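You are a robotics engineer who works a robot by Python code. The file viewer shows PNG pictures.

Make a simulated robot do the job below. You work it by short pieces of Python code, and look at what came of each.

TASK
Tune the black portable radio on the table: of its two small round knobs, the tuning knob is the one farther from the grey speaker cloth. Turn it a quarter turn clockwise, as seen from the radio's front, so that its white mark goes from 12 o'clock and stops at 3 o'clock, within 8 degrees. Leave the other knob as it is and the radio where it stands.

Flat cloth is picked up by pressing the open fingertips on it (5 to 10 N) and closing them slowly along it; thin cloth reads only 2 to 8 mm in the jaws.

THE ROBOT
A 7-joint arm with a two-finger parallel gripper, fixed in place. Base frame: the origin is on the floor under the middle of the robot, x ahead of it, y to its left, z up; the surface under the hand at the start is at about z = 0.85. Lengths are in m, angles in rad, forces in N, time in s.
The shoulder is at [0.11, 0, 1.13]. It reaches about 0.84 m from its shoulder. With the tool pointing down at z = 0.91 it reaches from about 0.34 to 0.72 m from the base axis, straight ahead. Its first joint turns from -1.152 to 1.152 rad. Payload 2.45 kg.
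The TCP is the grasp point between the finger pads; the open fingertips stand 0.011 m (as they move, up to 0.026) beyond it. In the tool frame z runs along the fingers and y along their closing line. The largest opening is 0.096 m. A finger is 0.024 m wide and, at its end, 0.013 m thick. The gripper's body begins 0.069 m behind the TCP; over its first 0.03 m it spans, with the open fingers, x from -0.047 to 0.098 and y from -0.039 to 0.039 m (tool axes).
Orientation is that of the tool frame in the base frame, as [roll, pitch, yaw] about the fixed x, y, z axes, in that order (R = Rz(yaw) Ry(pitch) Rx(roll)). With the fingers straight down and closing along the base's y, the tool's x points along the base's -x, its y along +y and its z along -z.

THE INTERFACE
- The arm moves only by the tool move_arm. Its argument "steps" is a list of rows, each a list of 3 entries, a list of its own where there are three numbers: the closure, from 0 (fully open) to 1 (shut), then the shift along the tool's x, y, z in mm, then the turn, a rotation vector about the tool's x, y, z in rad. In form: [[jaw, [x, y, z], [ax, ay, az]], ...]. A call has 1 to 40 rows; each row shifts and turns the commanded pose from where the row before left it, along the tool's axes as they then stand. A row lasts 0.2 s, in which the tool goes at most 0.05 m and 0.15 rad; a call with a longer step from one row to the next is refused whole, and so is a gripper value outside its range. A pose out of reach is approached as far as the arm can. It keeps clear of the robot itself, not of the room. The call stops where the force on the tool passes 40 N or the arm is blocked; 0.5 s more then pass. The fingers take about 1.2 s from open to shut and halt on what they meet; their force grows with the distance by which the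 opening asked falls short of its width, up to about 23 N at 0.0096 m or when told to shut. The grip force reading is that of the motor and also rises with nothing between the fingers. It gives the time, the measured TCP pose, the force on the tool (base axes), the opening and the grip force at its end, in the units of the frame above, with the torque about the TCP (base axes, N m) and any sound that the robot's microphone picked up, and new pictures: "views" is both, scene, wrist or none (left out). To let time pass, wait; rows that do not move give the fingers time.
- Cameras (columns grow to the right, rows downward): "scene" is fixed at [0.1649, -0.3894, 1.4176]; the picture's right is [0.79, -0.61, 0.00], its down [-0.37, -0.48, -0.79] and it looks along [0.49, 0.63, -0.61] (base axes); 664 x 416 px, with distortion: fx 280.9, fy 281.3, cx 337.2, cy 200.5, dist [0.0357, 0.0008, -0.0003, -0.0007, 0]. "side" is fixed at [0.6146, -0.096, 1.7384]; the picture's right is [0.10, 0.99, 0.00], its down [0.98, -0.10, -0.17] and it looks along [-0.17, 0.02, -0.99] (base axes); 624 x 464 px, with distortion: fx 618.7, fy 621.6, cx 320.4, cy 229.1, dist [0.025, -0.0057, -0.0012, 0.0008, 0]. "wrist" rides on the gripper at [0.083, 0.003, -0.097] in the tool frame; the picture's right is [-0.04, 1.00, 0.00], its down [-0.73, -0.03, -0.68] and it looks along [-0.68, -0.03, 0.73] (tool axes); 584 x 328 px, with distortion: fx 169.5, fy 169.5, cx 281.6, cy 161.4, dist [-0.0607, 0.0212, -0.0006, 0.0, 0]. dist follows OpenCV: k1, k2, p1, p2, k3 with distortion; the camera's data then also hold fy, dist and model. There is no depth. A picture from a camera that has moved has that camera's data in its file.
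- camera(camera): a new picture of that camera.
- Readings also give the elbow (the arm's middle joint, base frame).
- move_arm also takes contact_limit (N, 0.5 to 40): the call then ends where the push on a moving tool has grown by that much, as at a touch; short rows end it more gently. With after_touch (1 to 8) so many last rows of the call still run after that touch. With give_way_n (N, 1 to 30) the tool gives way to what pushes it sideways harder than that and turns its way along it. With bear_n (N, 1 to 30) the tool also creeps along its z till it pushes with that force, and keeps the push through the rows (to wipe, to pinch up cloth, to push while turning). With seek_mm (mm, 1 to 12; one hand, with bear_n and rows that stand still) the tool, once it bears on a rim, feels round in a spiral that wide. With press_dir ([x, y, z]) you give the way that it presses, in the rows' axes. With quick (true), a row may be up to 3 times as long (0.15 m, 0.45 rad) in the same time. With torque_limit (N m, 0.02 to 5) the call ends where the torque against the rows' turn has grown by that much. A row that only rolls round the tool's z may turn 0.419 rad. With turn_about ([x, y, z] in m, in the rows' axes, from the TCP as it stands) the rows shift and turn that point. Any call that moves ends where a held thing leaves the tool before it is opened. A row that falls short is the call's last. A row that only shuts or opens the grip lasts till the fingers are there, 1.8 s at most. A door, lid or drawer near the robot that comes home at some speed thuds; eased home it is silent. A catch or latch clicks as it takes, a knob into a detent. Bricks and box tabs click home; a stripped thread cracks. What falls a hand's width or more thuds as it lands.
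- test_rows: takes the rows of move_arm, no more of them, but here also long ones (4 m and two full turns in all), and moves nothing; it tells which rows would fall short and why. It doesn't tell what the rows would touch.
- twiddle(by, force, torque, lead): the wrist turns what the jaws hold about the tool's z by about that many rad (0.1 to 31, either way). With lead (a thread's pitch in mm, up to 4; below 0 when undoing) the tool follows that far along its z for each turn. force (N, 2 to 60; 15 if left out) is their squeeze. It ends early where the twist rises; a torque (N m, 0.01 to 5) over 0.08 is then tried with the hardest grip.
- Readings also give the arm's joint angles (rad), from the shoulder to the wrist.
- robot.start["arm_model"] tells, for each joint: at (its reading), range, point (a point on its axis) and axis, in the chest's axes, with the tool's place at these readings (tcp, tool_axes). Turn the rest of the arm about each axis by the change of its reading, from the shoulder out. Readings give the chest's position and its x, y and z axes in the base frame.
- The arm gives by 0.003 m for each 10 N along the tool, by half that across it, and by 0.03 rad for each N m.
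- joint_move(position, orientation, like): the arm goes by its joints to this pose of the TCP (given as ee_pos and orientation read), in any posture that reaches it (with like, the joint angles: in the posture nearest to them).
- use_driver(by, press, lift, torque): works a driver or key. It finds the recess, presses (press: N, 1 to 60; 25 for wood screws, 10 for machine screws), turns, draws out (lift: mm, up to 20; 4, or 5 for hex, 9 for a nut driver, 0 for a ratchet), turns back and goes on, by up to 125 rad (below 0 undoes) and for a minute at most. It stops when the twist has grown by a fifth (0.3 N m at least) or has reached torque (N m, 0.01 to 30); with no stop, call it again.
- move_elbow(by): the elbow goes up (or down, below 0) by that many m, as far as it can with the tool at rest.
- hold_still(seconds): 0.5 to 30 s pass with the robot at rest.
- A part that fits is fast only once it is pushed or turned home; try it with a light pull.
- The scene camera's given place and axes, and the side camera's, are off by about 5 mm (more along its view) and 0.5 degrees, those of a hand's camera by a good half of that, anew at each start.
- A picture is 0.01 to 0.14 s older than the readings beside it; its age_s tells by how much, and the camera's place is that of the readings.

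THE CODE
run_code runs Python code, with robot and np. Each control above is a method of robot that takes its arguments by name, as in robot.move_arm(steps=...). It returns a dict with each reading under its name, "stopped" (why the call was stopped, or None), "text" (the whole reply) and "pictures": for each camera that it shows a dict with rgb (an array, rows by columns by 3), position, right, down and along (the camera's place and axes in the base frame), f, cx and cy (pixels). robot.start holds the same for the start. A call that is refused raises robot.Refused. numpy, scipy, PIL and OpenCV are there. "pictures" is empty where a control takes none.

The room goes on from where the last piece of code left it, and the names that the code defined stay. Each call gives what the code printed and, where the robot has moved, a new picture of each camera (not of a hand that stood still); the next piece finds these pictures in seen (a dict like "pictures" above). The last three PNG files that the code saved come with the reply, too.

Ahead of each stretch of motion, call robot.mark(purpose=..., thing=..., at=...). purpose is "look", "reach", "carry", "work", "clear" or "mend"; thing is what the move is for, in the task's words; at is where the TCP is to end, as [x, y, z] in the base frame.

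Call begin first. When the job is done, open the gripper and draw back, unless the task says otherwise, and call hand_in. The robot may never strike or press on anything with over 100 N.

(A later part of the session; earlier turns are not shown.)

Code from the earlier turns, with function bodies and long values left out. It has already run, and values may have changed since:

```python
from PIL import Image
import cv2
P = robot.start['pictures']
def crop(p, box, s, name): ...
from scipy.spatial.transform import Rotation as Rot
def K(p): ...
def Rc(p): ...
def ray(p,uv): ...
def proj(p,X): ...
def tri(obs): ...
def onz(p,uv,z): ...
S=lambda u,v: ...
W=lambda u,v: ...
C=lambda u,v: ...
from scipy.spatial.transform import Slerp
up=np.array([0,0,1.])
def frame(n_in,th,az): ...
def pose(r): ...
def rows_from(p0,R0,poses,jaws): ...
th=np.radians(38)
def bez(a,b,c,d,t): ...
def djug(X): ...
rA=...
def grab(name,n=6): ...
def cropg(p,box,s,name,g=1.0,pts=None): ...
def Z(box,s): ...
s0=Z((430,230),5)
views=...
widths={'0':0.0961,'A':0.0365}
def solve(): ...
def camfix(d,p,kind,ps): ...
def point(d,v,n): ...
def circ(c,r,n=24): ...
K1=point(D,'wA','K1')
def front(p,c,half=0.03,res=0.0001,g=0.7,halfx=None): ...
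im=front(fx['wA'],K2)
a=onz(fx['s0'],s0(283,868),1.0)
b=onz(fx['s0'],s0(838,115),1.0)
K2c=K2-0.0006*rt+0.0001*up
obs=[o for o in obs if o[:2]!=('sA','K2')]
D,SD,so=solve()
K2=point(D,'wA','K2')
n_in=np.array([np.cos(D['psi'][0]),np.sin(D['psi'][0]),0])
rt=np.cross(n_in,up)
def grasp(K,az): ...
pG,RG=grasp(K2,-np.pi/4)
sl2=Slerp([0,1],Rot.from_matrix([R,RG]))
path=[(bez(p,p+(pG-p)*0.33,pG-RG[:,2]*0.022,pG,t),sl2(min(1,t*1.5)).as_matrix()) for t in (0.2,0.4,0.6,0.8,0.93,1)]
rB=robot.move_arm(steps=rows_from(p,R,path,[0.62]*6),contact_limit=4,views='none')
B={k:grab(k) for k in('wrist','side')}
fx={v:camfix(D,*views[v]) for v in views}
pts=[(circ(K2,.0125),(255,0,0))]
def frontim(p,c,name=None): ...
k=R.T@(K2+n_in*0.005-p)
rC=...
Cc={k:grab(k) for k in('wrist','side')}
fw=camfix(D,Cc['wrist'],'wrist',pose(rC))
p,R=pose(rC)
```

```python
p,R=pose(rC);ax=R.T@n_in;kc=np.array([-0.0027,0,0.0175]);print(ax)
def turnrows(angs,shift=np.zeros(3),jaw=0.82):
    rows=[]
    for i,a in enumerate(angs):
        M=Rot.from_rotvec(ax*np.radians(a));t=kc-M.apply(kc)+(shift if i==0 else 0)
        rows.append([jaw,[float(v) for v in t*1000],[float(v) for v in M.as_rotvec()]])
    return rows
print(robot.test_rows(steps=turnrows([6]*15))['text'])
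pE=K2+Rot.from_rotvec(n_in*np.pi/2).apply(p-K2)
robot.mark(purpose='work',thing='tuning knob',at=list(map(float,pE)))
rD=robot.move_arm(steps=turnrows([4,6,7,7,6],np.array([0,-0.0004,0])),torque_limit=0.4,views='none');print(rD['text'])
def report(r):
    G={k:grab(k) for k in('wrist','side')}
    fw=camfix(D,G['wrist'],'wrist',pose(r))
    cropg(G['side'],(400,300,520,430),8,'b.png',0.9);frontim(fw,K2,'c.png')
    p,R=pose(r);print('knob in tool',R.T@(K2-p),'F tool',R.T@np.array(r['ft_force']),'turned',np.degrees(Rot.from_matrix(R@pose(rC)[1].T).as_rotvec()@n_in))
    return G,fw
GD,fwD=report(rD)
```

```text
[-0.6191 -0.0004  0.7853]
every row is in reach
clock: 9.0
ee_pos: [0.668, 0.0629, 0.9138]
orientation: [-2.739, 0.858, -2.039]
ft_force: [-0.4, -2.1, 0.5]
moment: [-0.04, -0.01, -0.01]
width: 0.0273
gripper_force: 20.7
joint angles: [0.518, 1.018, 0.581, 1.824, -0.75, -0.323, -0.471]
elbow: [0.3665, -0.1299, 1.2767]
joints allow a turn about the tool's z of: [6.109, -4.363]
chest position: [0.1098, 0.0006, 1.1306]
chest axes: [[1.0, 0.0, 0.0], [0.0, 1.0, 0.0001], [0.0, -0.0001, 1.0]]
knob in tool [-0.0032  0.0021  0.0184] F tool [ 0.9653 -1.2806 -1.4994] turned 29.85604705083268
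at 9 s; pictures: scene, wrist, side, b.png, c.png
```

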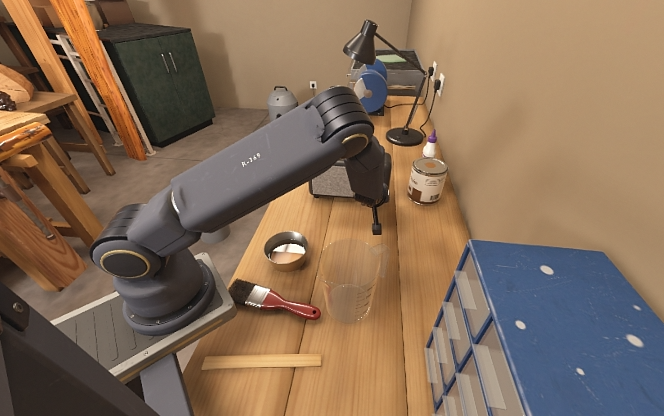

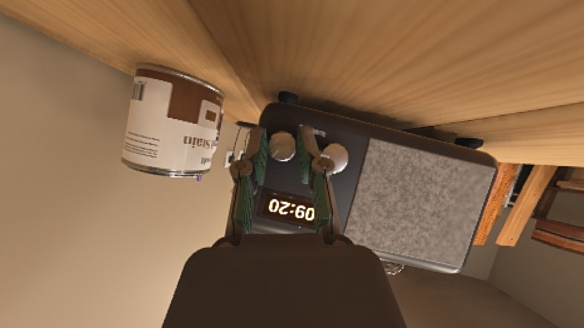

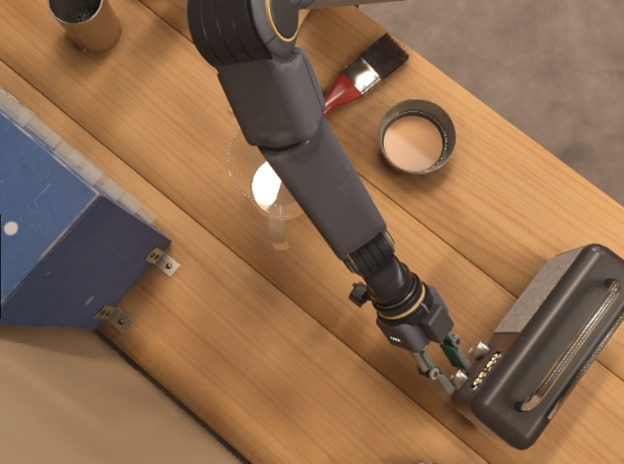

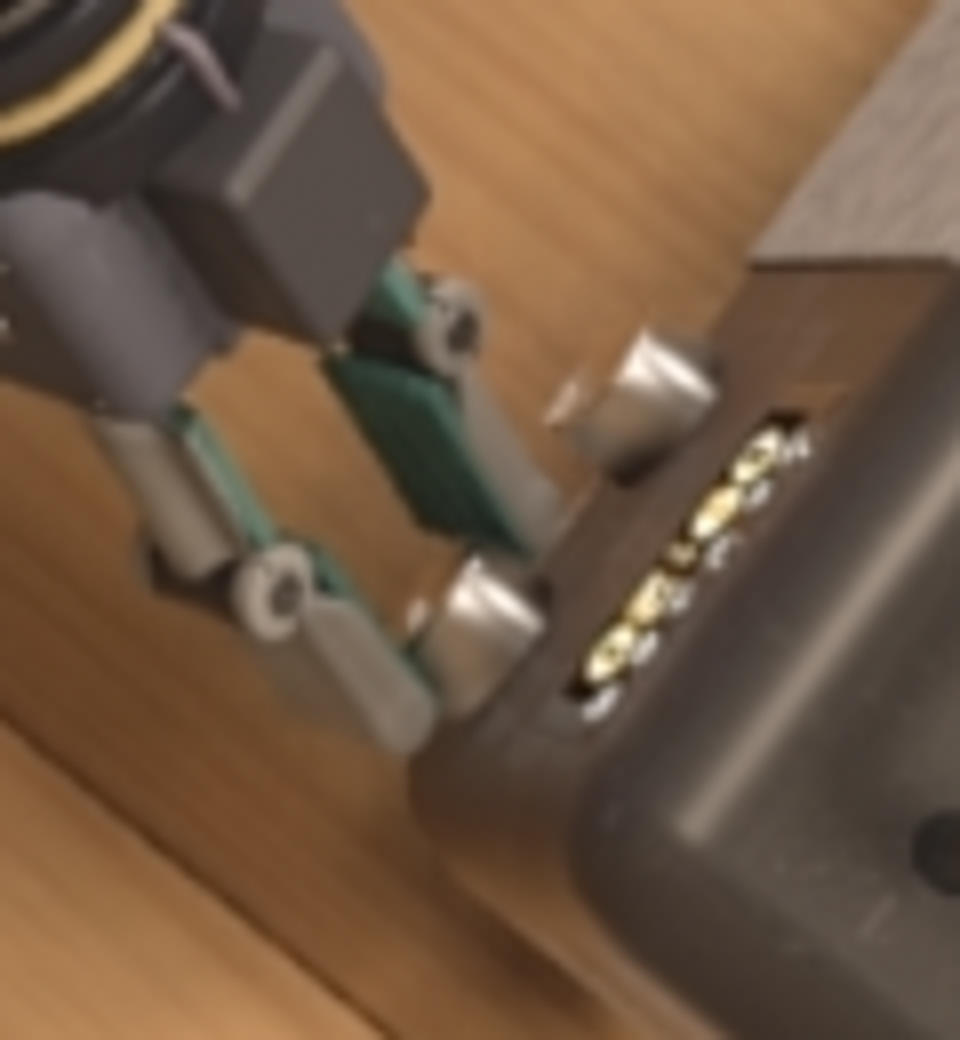

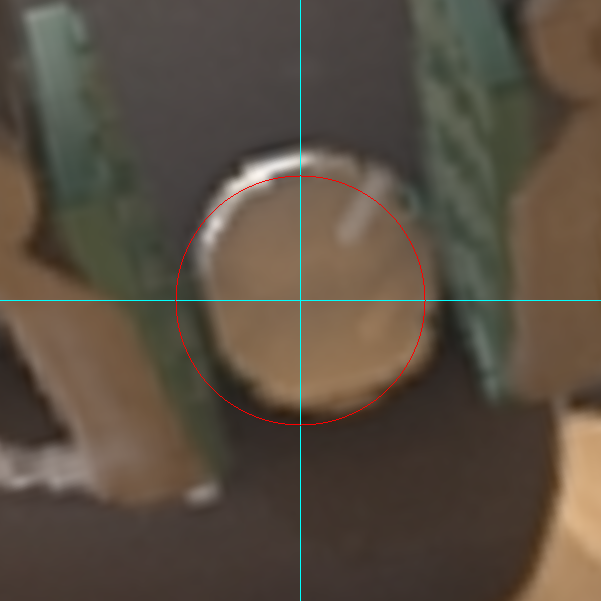

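```python
am=robot.start['arm_model'];ch=np.array(robot.start['chest position'])
def fk(q):
    Rm=np.eye(3);t=np.zeros(3);pts=[];axs=[]
    for i in range(7):
        a=np.array(am['axis'][i]);a=a/np.linalg.norm(a);c=np.array(am['point'][i])
        pts.append(Rm@c+t+ch);axs.append(Rm@a)
        M=Rot.from_rotvec(a*(q[i]-am['at'][i])).as_matrix();t=Rm@(c-M@c)+t;Rm=Rm@M
    return Rm@np.array(am['tcp'])+t+ch,Rm@np.array(am['tool_axes']).T,np.array(pts),np.array(axs)
def sim(q,deg):
    q=np.array(q,float)
    for i in range(deg*4):
        p,R,pts,axs=fk(q);c=p+R@kc
        J=np.vstack([np.cross(axs,c-pts).T,axs.T]);q+=np.linalg.pinv(J)@np.r_[0,0,0,n_in*np.radians(.25)]
        if (i+1)%40==0:print((i+1)/4,q,fk(q)[2][3],fk(q)[2][5])
sim(rC['joint angles'],30);print(rD['joint angles']);sim(rD['joint angles'],60)
```

```text
10.0 [ 0.2255  0.9482  0.2727  1.9426 -0.3772 -0.7041 -0.8508] [ 0.382  -0.0541  1.2969] [0.4914 0.0002 1.0242]
20.0 [ 0.3541  0.9575  0.3955  1.8919 -0.5381 -0.5261 -0.6698] [ 0.3747 -0.0858  1.2952] [ 0.5067 -0.0151  1.0366]
30.0 [ 0.5236  1.0197  0.5869  1.8258 -0.734  -0.3227 -0.4907] [ 0.3659 -0.1294  1.2797] [ 0.5233 -0.0317  1.0453]
[0.518, 1.018, 0.581, 1.824, -0.75, -0.323, -0.471]
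10.0 [ 0.7275  1.1839  0.8744  1.7442 -0.9301 -0.044  -0.3762] [ 0.352  -0.1865  1.2358] [ 0.5412 -0.049   1.0498]
20.0 [ 0.853   1.3872  1.1189  1.6531 -0.9128  0.2376 -0.4553] [ 0.3386 -0.2234  1.1775] [ 0.5588 -0.0668  1.0498]
30.0 [ 0.8872  1.5204  1.2472  1.5525 -0.8162  0.4396 -0.5267] [ 0.3339 -0.2327  1.138 ] [ 0.5761 -0.0842  1.0454]
40.0 [ 0.8861  1.6131  1.3254  1.4442 -0.715   0.6038 -0.5611] [ 0.3342 -0.2316  1.1103] [ 0.5926 -0.1007  1.0367]
50.0 [ 0.8674  1.6846  1.379   1.3296 -0.6186  0.7492 -0.5691] [ 0.3374 -0.2256  1.0887] [ 0.6078 -0.1159  1.0241]
60.0 [ 0.8374  1.7446  1.4186  1.2099 -0.5278  0.8836 -0.5574] [ 0.3422 -0.2164  1.0707] [ 0.6212 -0.1293  1.008 ]
at 9 s; pictures: none, as the robot has not moved
```

```python
def jac(q):
    p,R,pts,axs=fk(q);return np.vstack([np.cross(axs,p+R@kc-pts).T,axs.T]),pts
def dcab(X):
    d=X[:2]-[0.4617,-0.2922];u=d@n_in[:2];v=-(d@rt[:2])
    return np.linalg.norm([max(0,u),max(0,v-0.012),max(0,X[2]-1.15)])
def clear(q):
    pts=fk(q)[2];L=[pts[a]+(pts[b]-pts[a])*t for a,b in((1,3),(3,5)) for t in np.linspace(0,1,15)]
    return min(map(djug,L)),min(map(dcab,L))
def simturn(q,deg):
    q=np.array(q,float);c=[]
    for i in range(deg*2):
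        q=q+np.linalg.pinv(jac(q)[0])@np.r_[0,0,0,n_in*np.radians(.5)];c.append(clear(q))
    return q,np.min(c,0)
def simelbow(q,by):
    q=np.array(q,float);z0=fk(q)[2][3][2]
    for i in range(600):
        nv=np.linalg.svd(jac(q)[0])[2][-1]*0.01;z=fk(q)[2][3][2]
        zs=[fk(q+s*nv)[2][3][2] for s in(1,-1)]
        if max(zs)<=z or z>=z0+by:break
        q=q+nv*(1 if zs[0]>zs[1] else -1)
    return q
for first,by in[(0,.03),(20,.06),(20,.1),(25,.06),(25,.1),(30,.06),(30,.1),(35,.1)]:
    q=np.array(rD['joint angles']);c1=None
    if first:q,c1=simturn(q,first)
    q2=simelbow(q,by);q3,c2=simturn(q2,60-first)
    print(first,by,c1,c2,'\n  ',q,fk(q)[2][3],'\n  ',q2,fk(q2)[2][3],'\n  ',q3,fk(q3)[2][3])
```

```text
0 0.03 None [0.0913 0.1913] 
   [ 0.518  1.018  0.581  1.824 -0.75  -0.323 -0.471] [ 0.3663 -0.128   1.2801] 
   [ 0.0765  0.9002 -0.0012  1.824  -0.9839 -0.6439  0.1081] [ 0.3789 -0.02    1.3092] 
   [ 0.2495  1.2145  0.0032  1.2108 -1.8675 -1.2212  1.6791] [ 0.412  -0.0763  1.217 ]
20 0.06 [0.0765 0.1154] [0.0788 0.1347] 
   [ 0.8553  1.3873  1.1214  1.6534 -0.9172  0.2387 -0.4522] [ 0.3381 -0.2239  1.1776] 
   [ 0.7035  1.1739  0.8184  1.6532  0.6821  0.1952 -1.8363] [ 0.3553 -0.181   1.2378] 
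   [ 0.5621  1.3058  0.5785  1.2102  0.7138  0.9377 -1.2585] [ 0.3863 -0.1556  1.1926]
20 0.1 [0.0765 0.1154] [0.0865 0.1675] 
   [ 0.8553  1.3873  1.1214  1.6534 -0.9172  0.2387 -0.4522] [ 0.3381 -0.2239  1.1776] 
   [ 0.4745  1.0211  0.4578  1.6531  1.3645  0.4349 -2.3029] [ 0.3715 -0.12    1.2778] 
   [ 0.3874  1.2323  0.2459  1.2096  1.0598  1.0906 -1.4024] [ 0.4022 -0.1113  1.2122]
25 0.06 [0.071  0.1102] [0.0677 0.1115] 
   [ 0.8791  1.4613  1.1952  1.6043 -0.8708  0.3469 -0.4936] [ 0.3348 -0.2305  1.1557] 
   [ 0.7583  1.2515  0.9166  1.6042  0.1806  0.25   -1.3437] [ 0.351  -0.1975  1.2158] 
   [ 0.694   1.42    0.8695  1.211   0.332   0.8444 -1.0548] [ 0.3705 -0.1886  1.1613]
25 0.1 [0.071  0.1102] [0.0826 0.1494] 
   [ 0.8791  1.4613  1.1952  1.6043 -0.8708  0.3469 -0.4936] [ 0.3348 -0.2305  1.1557] 
   [ 0.5959  1.1037  0.6333  1.604   0.9802  0.3797 -1.9665] [ 0.3656 -0.153   1.2558] 
   [ 0.4852  1.2647  0.4271  1.2104  0.8825  1.003  -1.3355] [ 0.3938 -0.1361  1.2037]
30 0.06 [0.0665 0.1057] [0.0617 0.1047] 
   [ 0.8897  1.5211  1.2505  1.5531 -0.8201  0.4412 -0.5244] [ 0.3333 -0.2333  1.1379] 
   [ 0.7869  1.3127  0.9794  1.553  -0.0149  0.3346 -1.1337] [ 0.349  -0.2066  1.1979] 
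   [ 0.7408  1.4825  0.9935  1.2112  0.1453  0.8247 -0.9463] [ 0.3635 -0.1998  1.144 ]
30 0.1 [0.0665 0.1057] [0.0784 0.1338] 
   [ 0.8897  1.5211  1.2505  1.5531 -0.8201  0.4412 -0.5244] [ 0.3333 -0.2333  1.1379] 
   [ 0.6527  1.167   0.7233  1.5528  0.6966  0.406  -1.6823] [ 0.363  -0.1698  1.2381] 
   [ 0.5664  1.3079  0.5858  1.211   0.7073  0.9344 -1.256 ] [ 0.3858 -0.1567  1.192 ]
35 0.1 [0.0617 0.1024] [0.0752 0.1244] 
   [ 0.892   1.5709  1.2939  1.4999 -0.7688  0.5263 -0.5457] [ 0.333  -0.2335  1.123 ] 
   [ 0.6814  1.2179  0.7748  1.4997  0.5298  0.466  -1.4915] [ 0.3623 -0.1791  1.2234] 
   [ 0.6174  1.3447  0.6918  1.2112  0.5775  0.8948 -1.1904] [ 0.3802 -0.1696  1.182 ]
at 9 s; pictures: none, as the robot has not moved
```

```python
robot.mark(purpose='work',thing='tuning knob',at=list(map(float,pE)))
rE=robot.move_elbow(by=0.028);print(rE['text'])
q3,c=simturn(rE['joint angles'],60);print(q3,c)
rows=turnrows([3,5,6,7,7,7,7,7,6,5]);tt=robot.test_rows(steps=rows)['text'];print(tt)
if c[0]>0.085 and c[1]>0.15 and np.linalg.norm(rE['ft_force'])<5 and tt.startswith('every'):
    rF=robot.move_arm(steps=rows,torque_limit=0.4,views='none');print(rF['text'])
    GF,fwF=report(rF)
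else: GE,fwE=report(rE)
```

```text
clock: 9.9
ee_pos: [0.6678, 0.0629, 0.9139]
orientation: [-2.736, 0.863, -2.037]
ft_force: [-2.0, -1.0, 0.9]
moment: [0.02, -0.02, 0.06]
width: 0.0273
gripper_force: 20.9
joint angles: [0.257, 0.925, 0.23, 1.827, -0.941, -0.522, -0.07]
elbow: [0.3783, -0.064, 1.3034]
chest position: [0.1097, 0.0007, 1.1306]
chest axes: [[1.0, -0.0001, 0.0001], [0.0001, 1.0, 0.0], [-0.0001, 0.0, 1.0]]
[ 0.3437  1.2277  0.1676  1.2106 -2.0141 -1.13    1.7134] [0.0863 0.1754]
every row is in reach
clock: 12.3
ee_pos: [0.6728, 0.0573, 0.9114]
orientation: [2.122, 0.58, -3.081]
ft_force: [-1.4, -0.4, 1.6]
moment: [0.03, 0.0, -0.01]
width: 0.0273
gripper_force: 20.6
joint angles: [0.346, 1.23, 0.171, 1.206, -2.018, -1.133, 1.723]
elbow: [0.4052, -0.1035, 1.2113]
joints allow a turn about the tool's z of: [1.222, -5.061]
chest position: [0.1097, 0.0007, 1.1306]
chest axes: [[1.0, 0.0, 0.0001], [0.0, 1.0, 0.0], [-0.0001, 0.0, 1.0]]
heard: click
knob in tool [-0.0029  0.0002  0.0194] F tool [ 0.3123  1.6391 -1.3768] turned 90.14692328006896
at 12 s; pictures: scene, wrist, side, b.png, c.png
```

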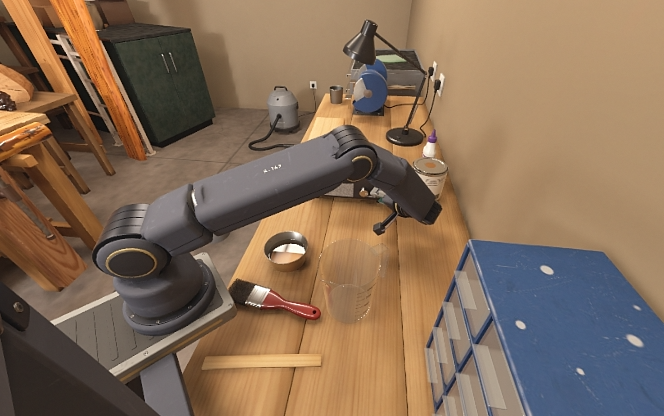

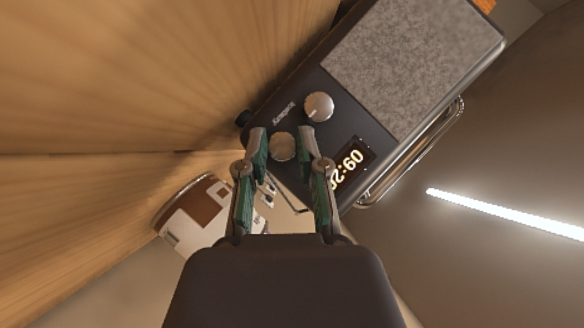

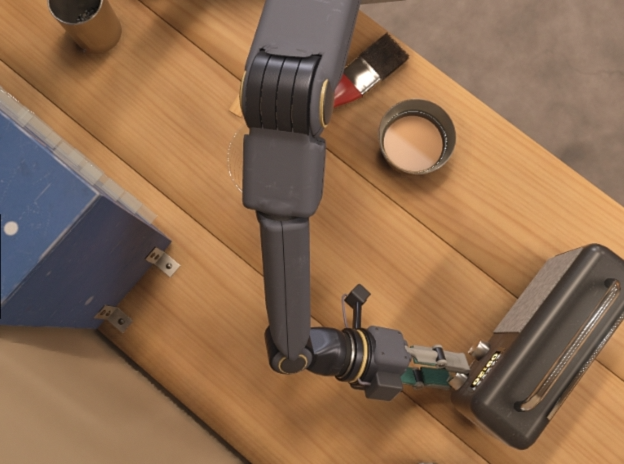

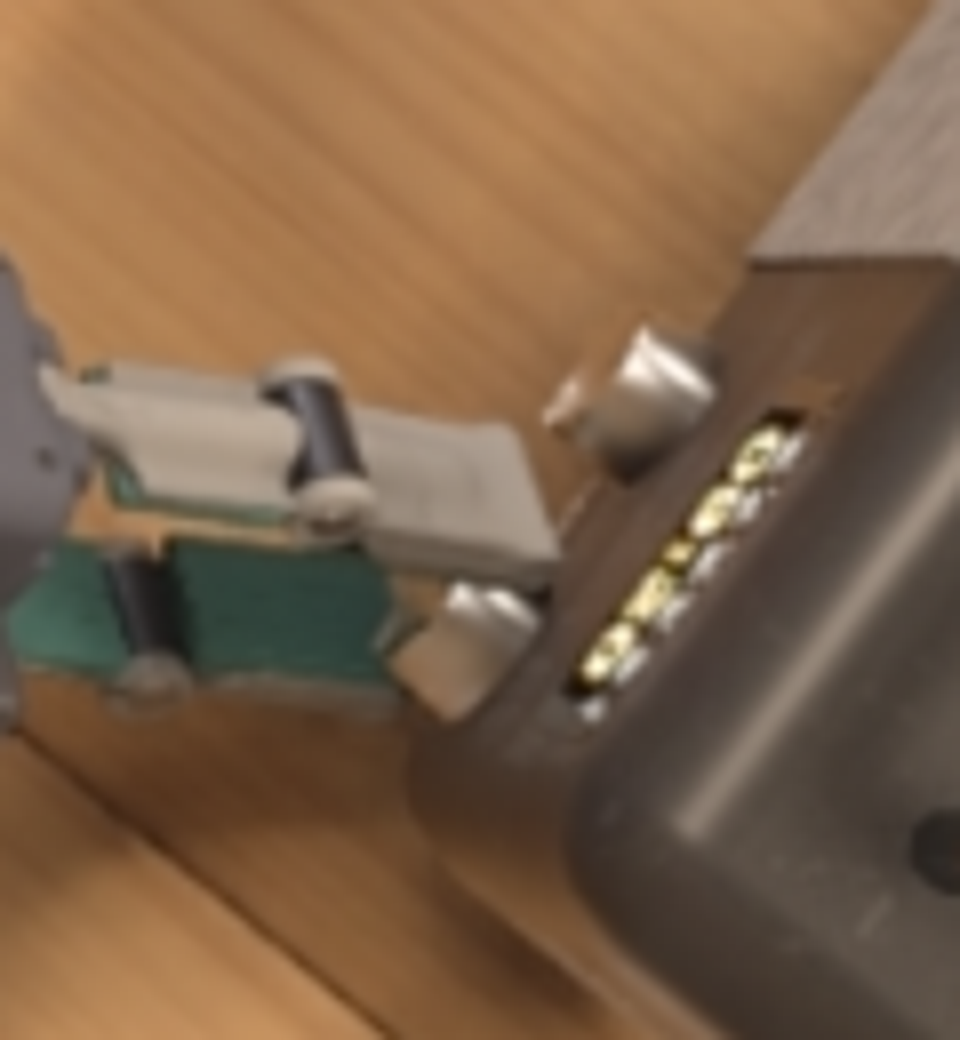

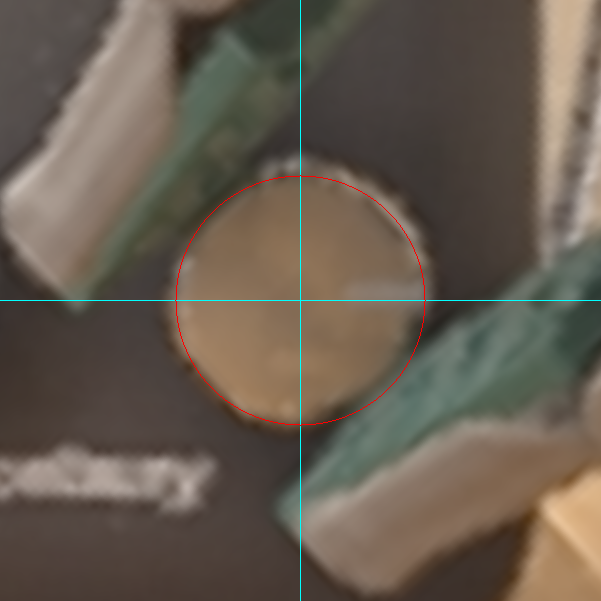

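```python
p,R=pose(rF);z=R[:,2]
pH=p-z*0.055-n_in*0.015+up*0.075
path=[(p,R)]+[(bez(p,p-z*0.04,pH-up*0.05,pH,t),R) for t in(0.08,0.2,0.35,0.52,0.7,0.85,0.95,1)]
jaws=[0.63,0.63,0.63,0.63,0.5,0.33,0.16,0,0]
rows=rows_from(p,R,path,jaws)
q=np.array(rF['joint angles']);cs=[]
for (a,_),(b,_) in zip(path[:-1],path[1:]):
    for i in range(10):q=q+np.linalg.pinv(jac(q)[0])@np.r_[(b-a)/10,0,0,0]
    cs.append(clear(q)+(djug(b+R@np.array([.092,0,-.107])),))
c=np.min(cs,0);tt=robot.test_rows(steps=rows)['text'];print(c,tt)
if c[0]>0.08 and c[1]>0.11 and c[2]>0.05 and tt.startswith('every'):
    robot.mark(purpose='clear',thing='tuning knob',at=list(map(float,pH)))
    rH=robot.move_arm(steps=rows,views='none');print(rH['text'])
    H={k:grab(k) for k in('wrist','side','scene')}
    fw=camfix(D,H['wrist'],'wrist',pose(rH))
    im=front(fw,K2-rt*0.023,half=0.04,halfx=0.06);cv2.line(im,(980,400),(1200,400),(0,255,255),1);Image.fromarray(im).save('a.png')
    Image.fromarray(np.clip(np.abs(H['side']['rgb']-P['side']['rgb'])*3,0,255).astype(np.uint8)).resize((1248,928)).save('b.png')
    cropg(H['side'],(400,280,520,410),9,'c.png',0.9)
```

```text
[0.0874 0.135  0.0555] every row is in reach
clock: 14.9
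ee_pos: [0.6509, -0.0012, 1.0108]
orientation: [2.131, 0.583, -3.078]
ft_force: [0.1, 0.0, 0.4]
moment: [-0.01, 0.04, 0.01]
width: 0.0957
gripper_force: 0.1
joint angles: [0.447, 0.988, 0.134, 1.323, -2.075, -1.272, 1.803]
elbow: [0.3665, -0.1173, 1.2851]
joints allow a turn about the tool's z of: [1.222, -5.236]
chest position: [0.1098, 0.0007, 1.1306]
chest axes: [[1.0, 0.0, 0.0], [0.0, 1.0, 0.0], [0.0, 0.0, 1.0]]
at 15 s; pictures: scene, wrist, side, a.png, b.png, c.png
```

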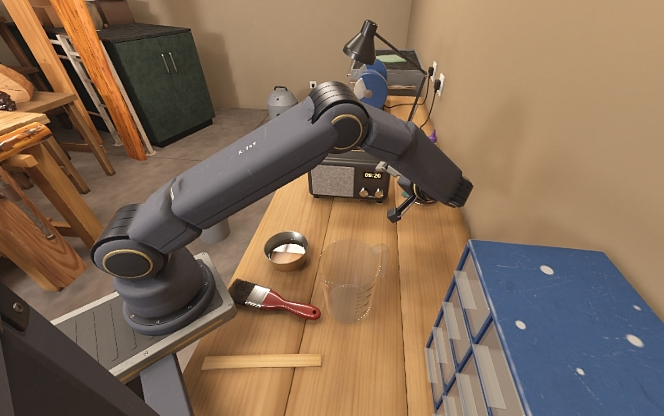

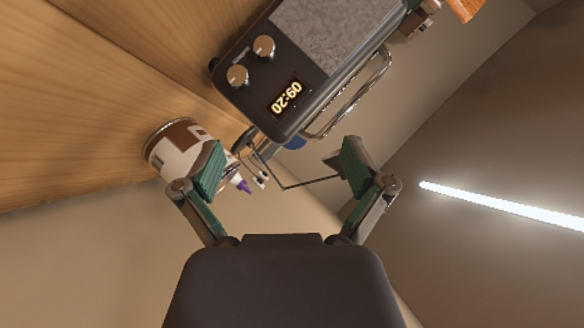

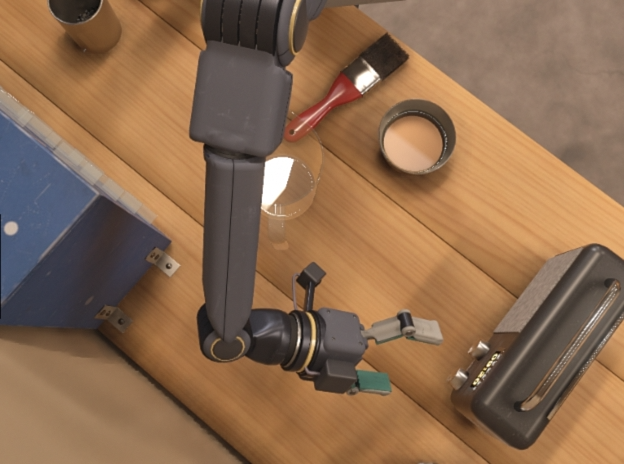

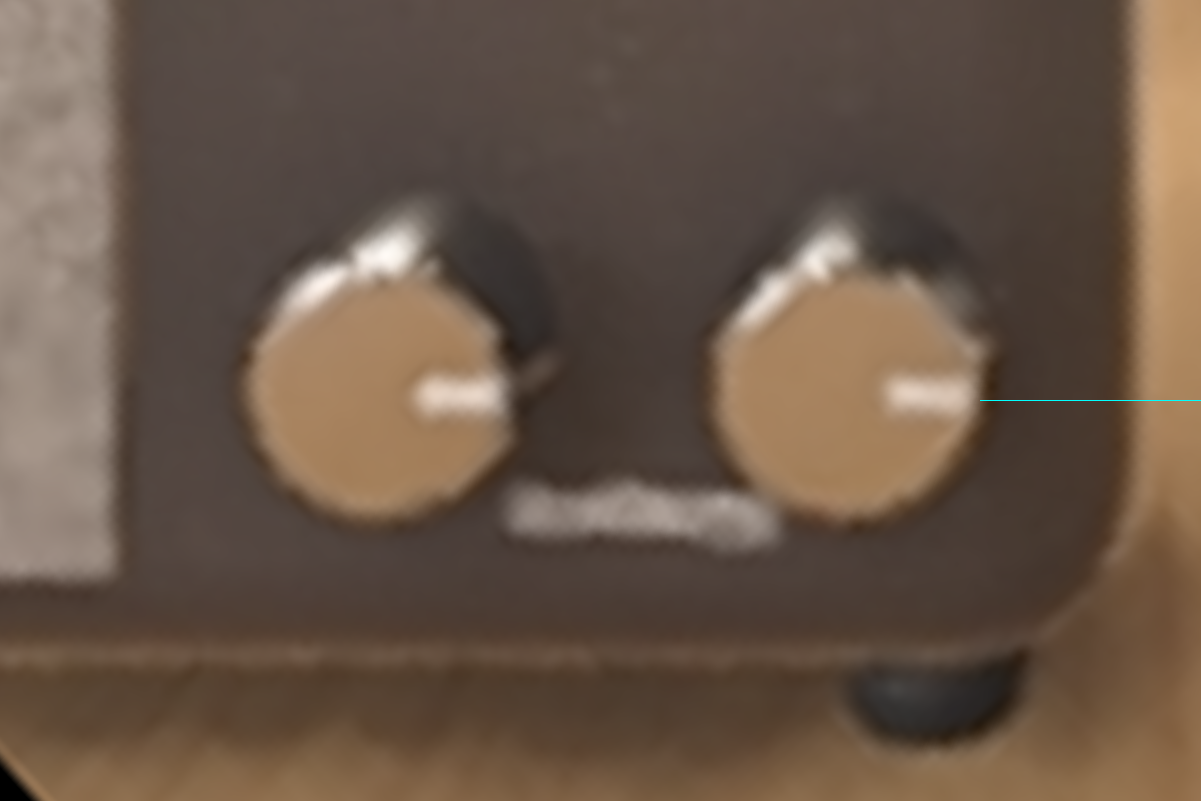

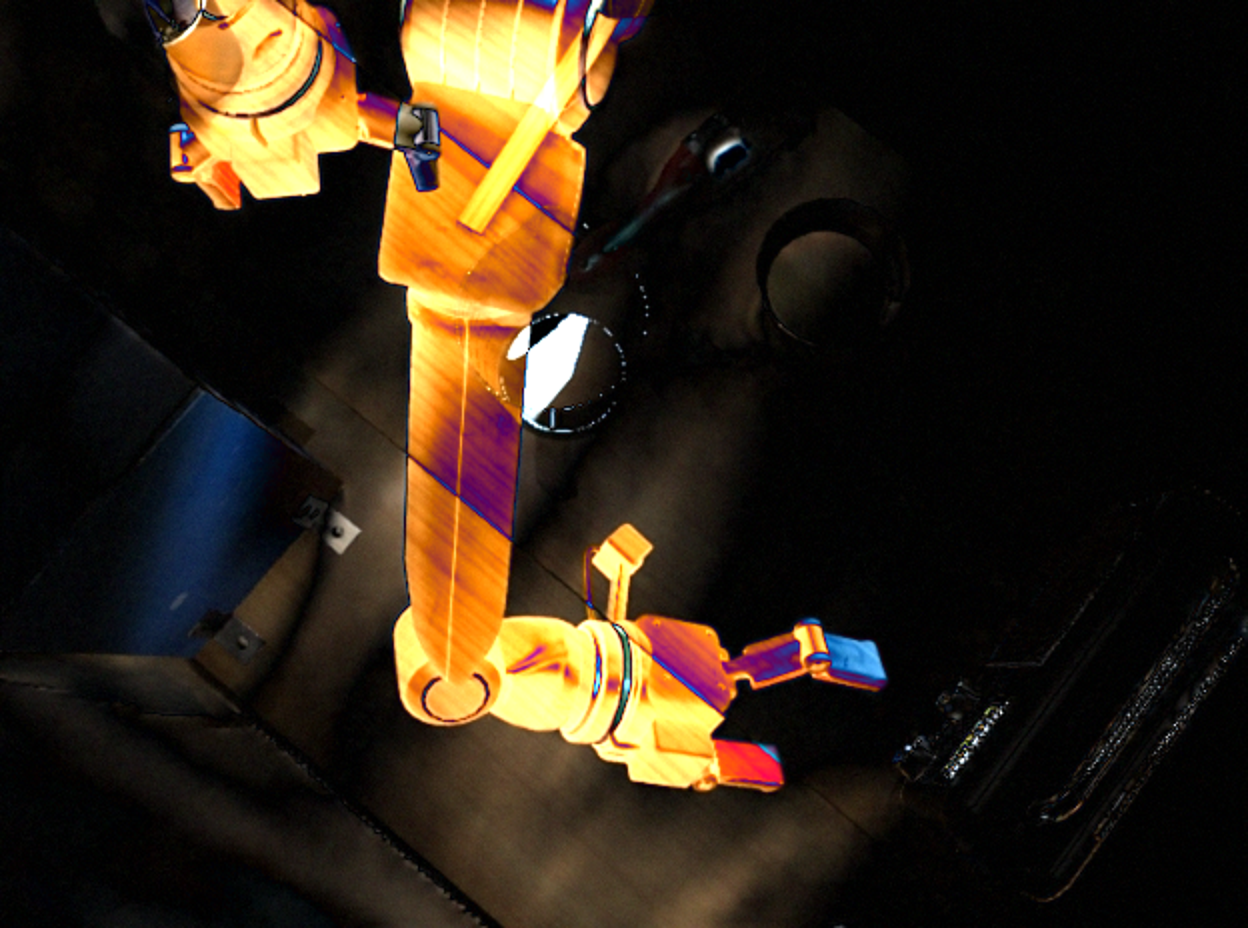

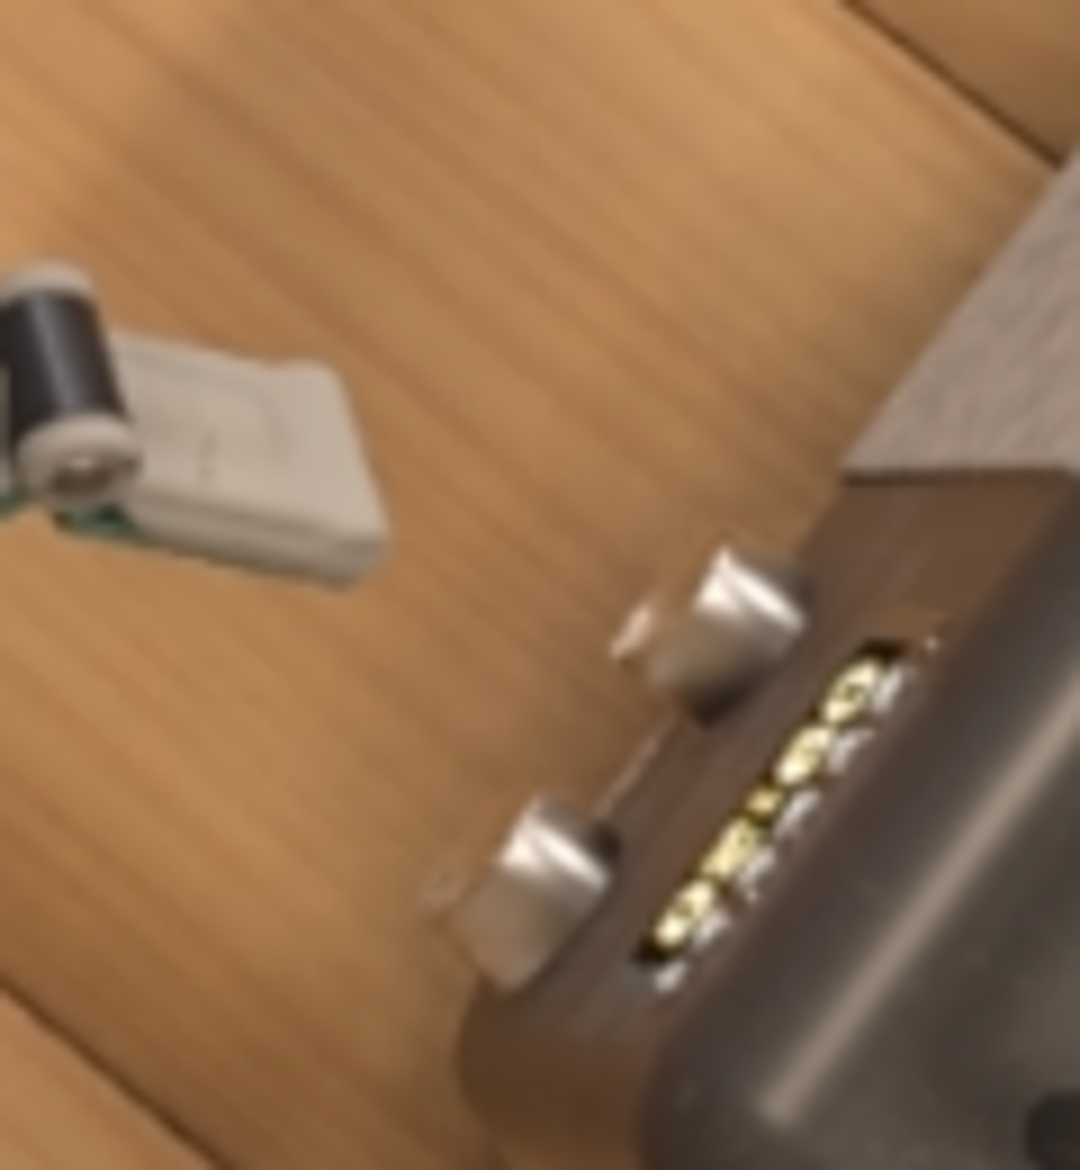

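Request:
hand_in()

```text
Handed in.
```

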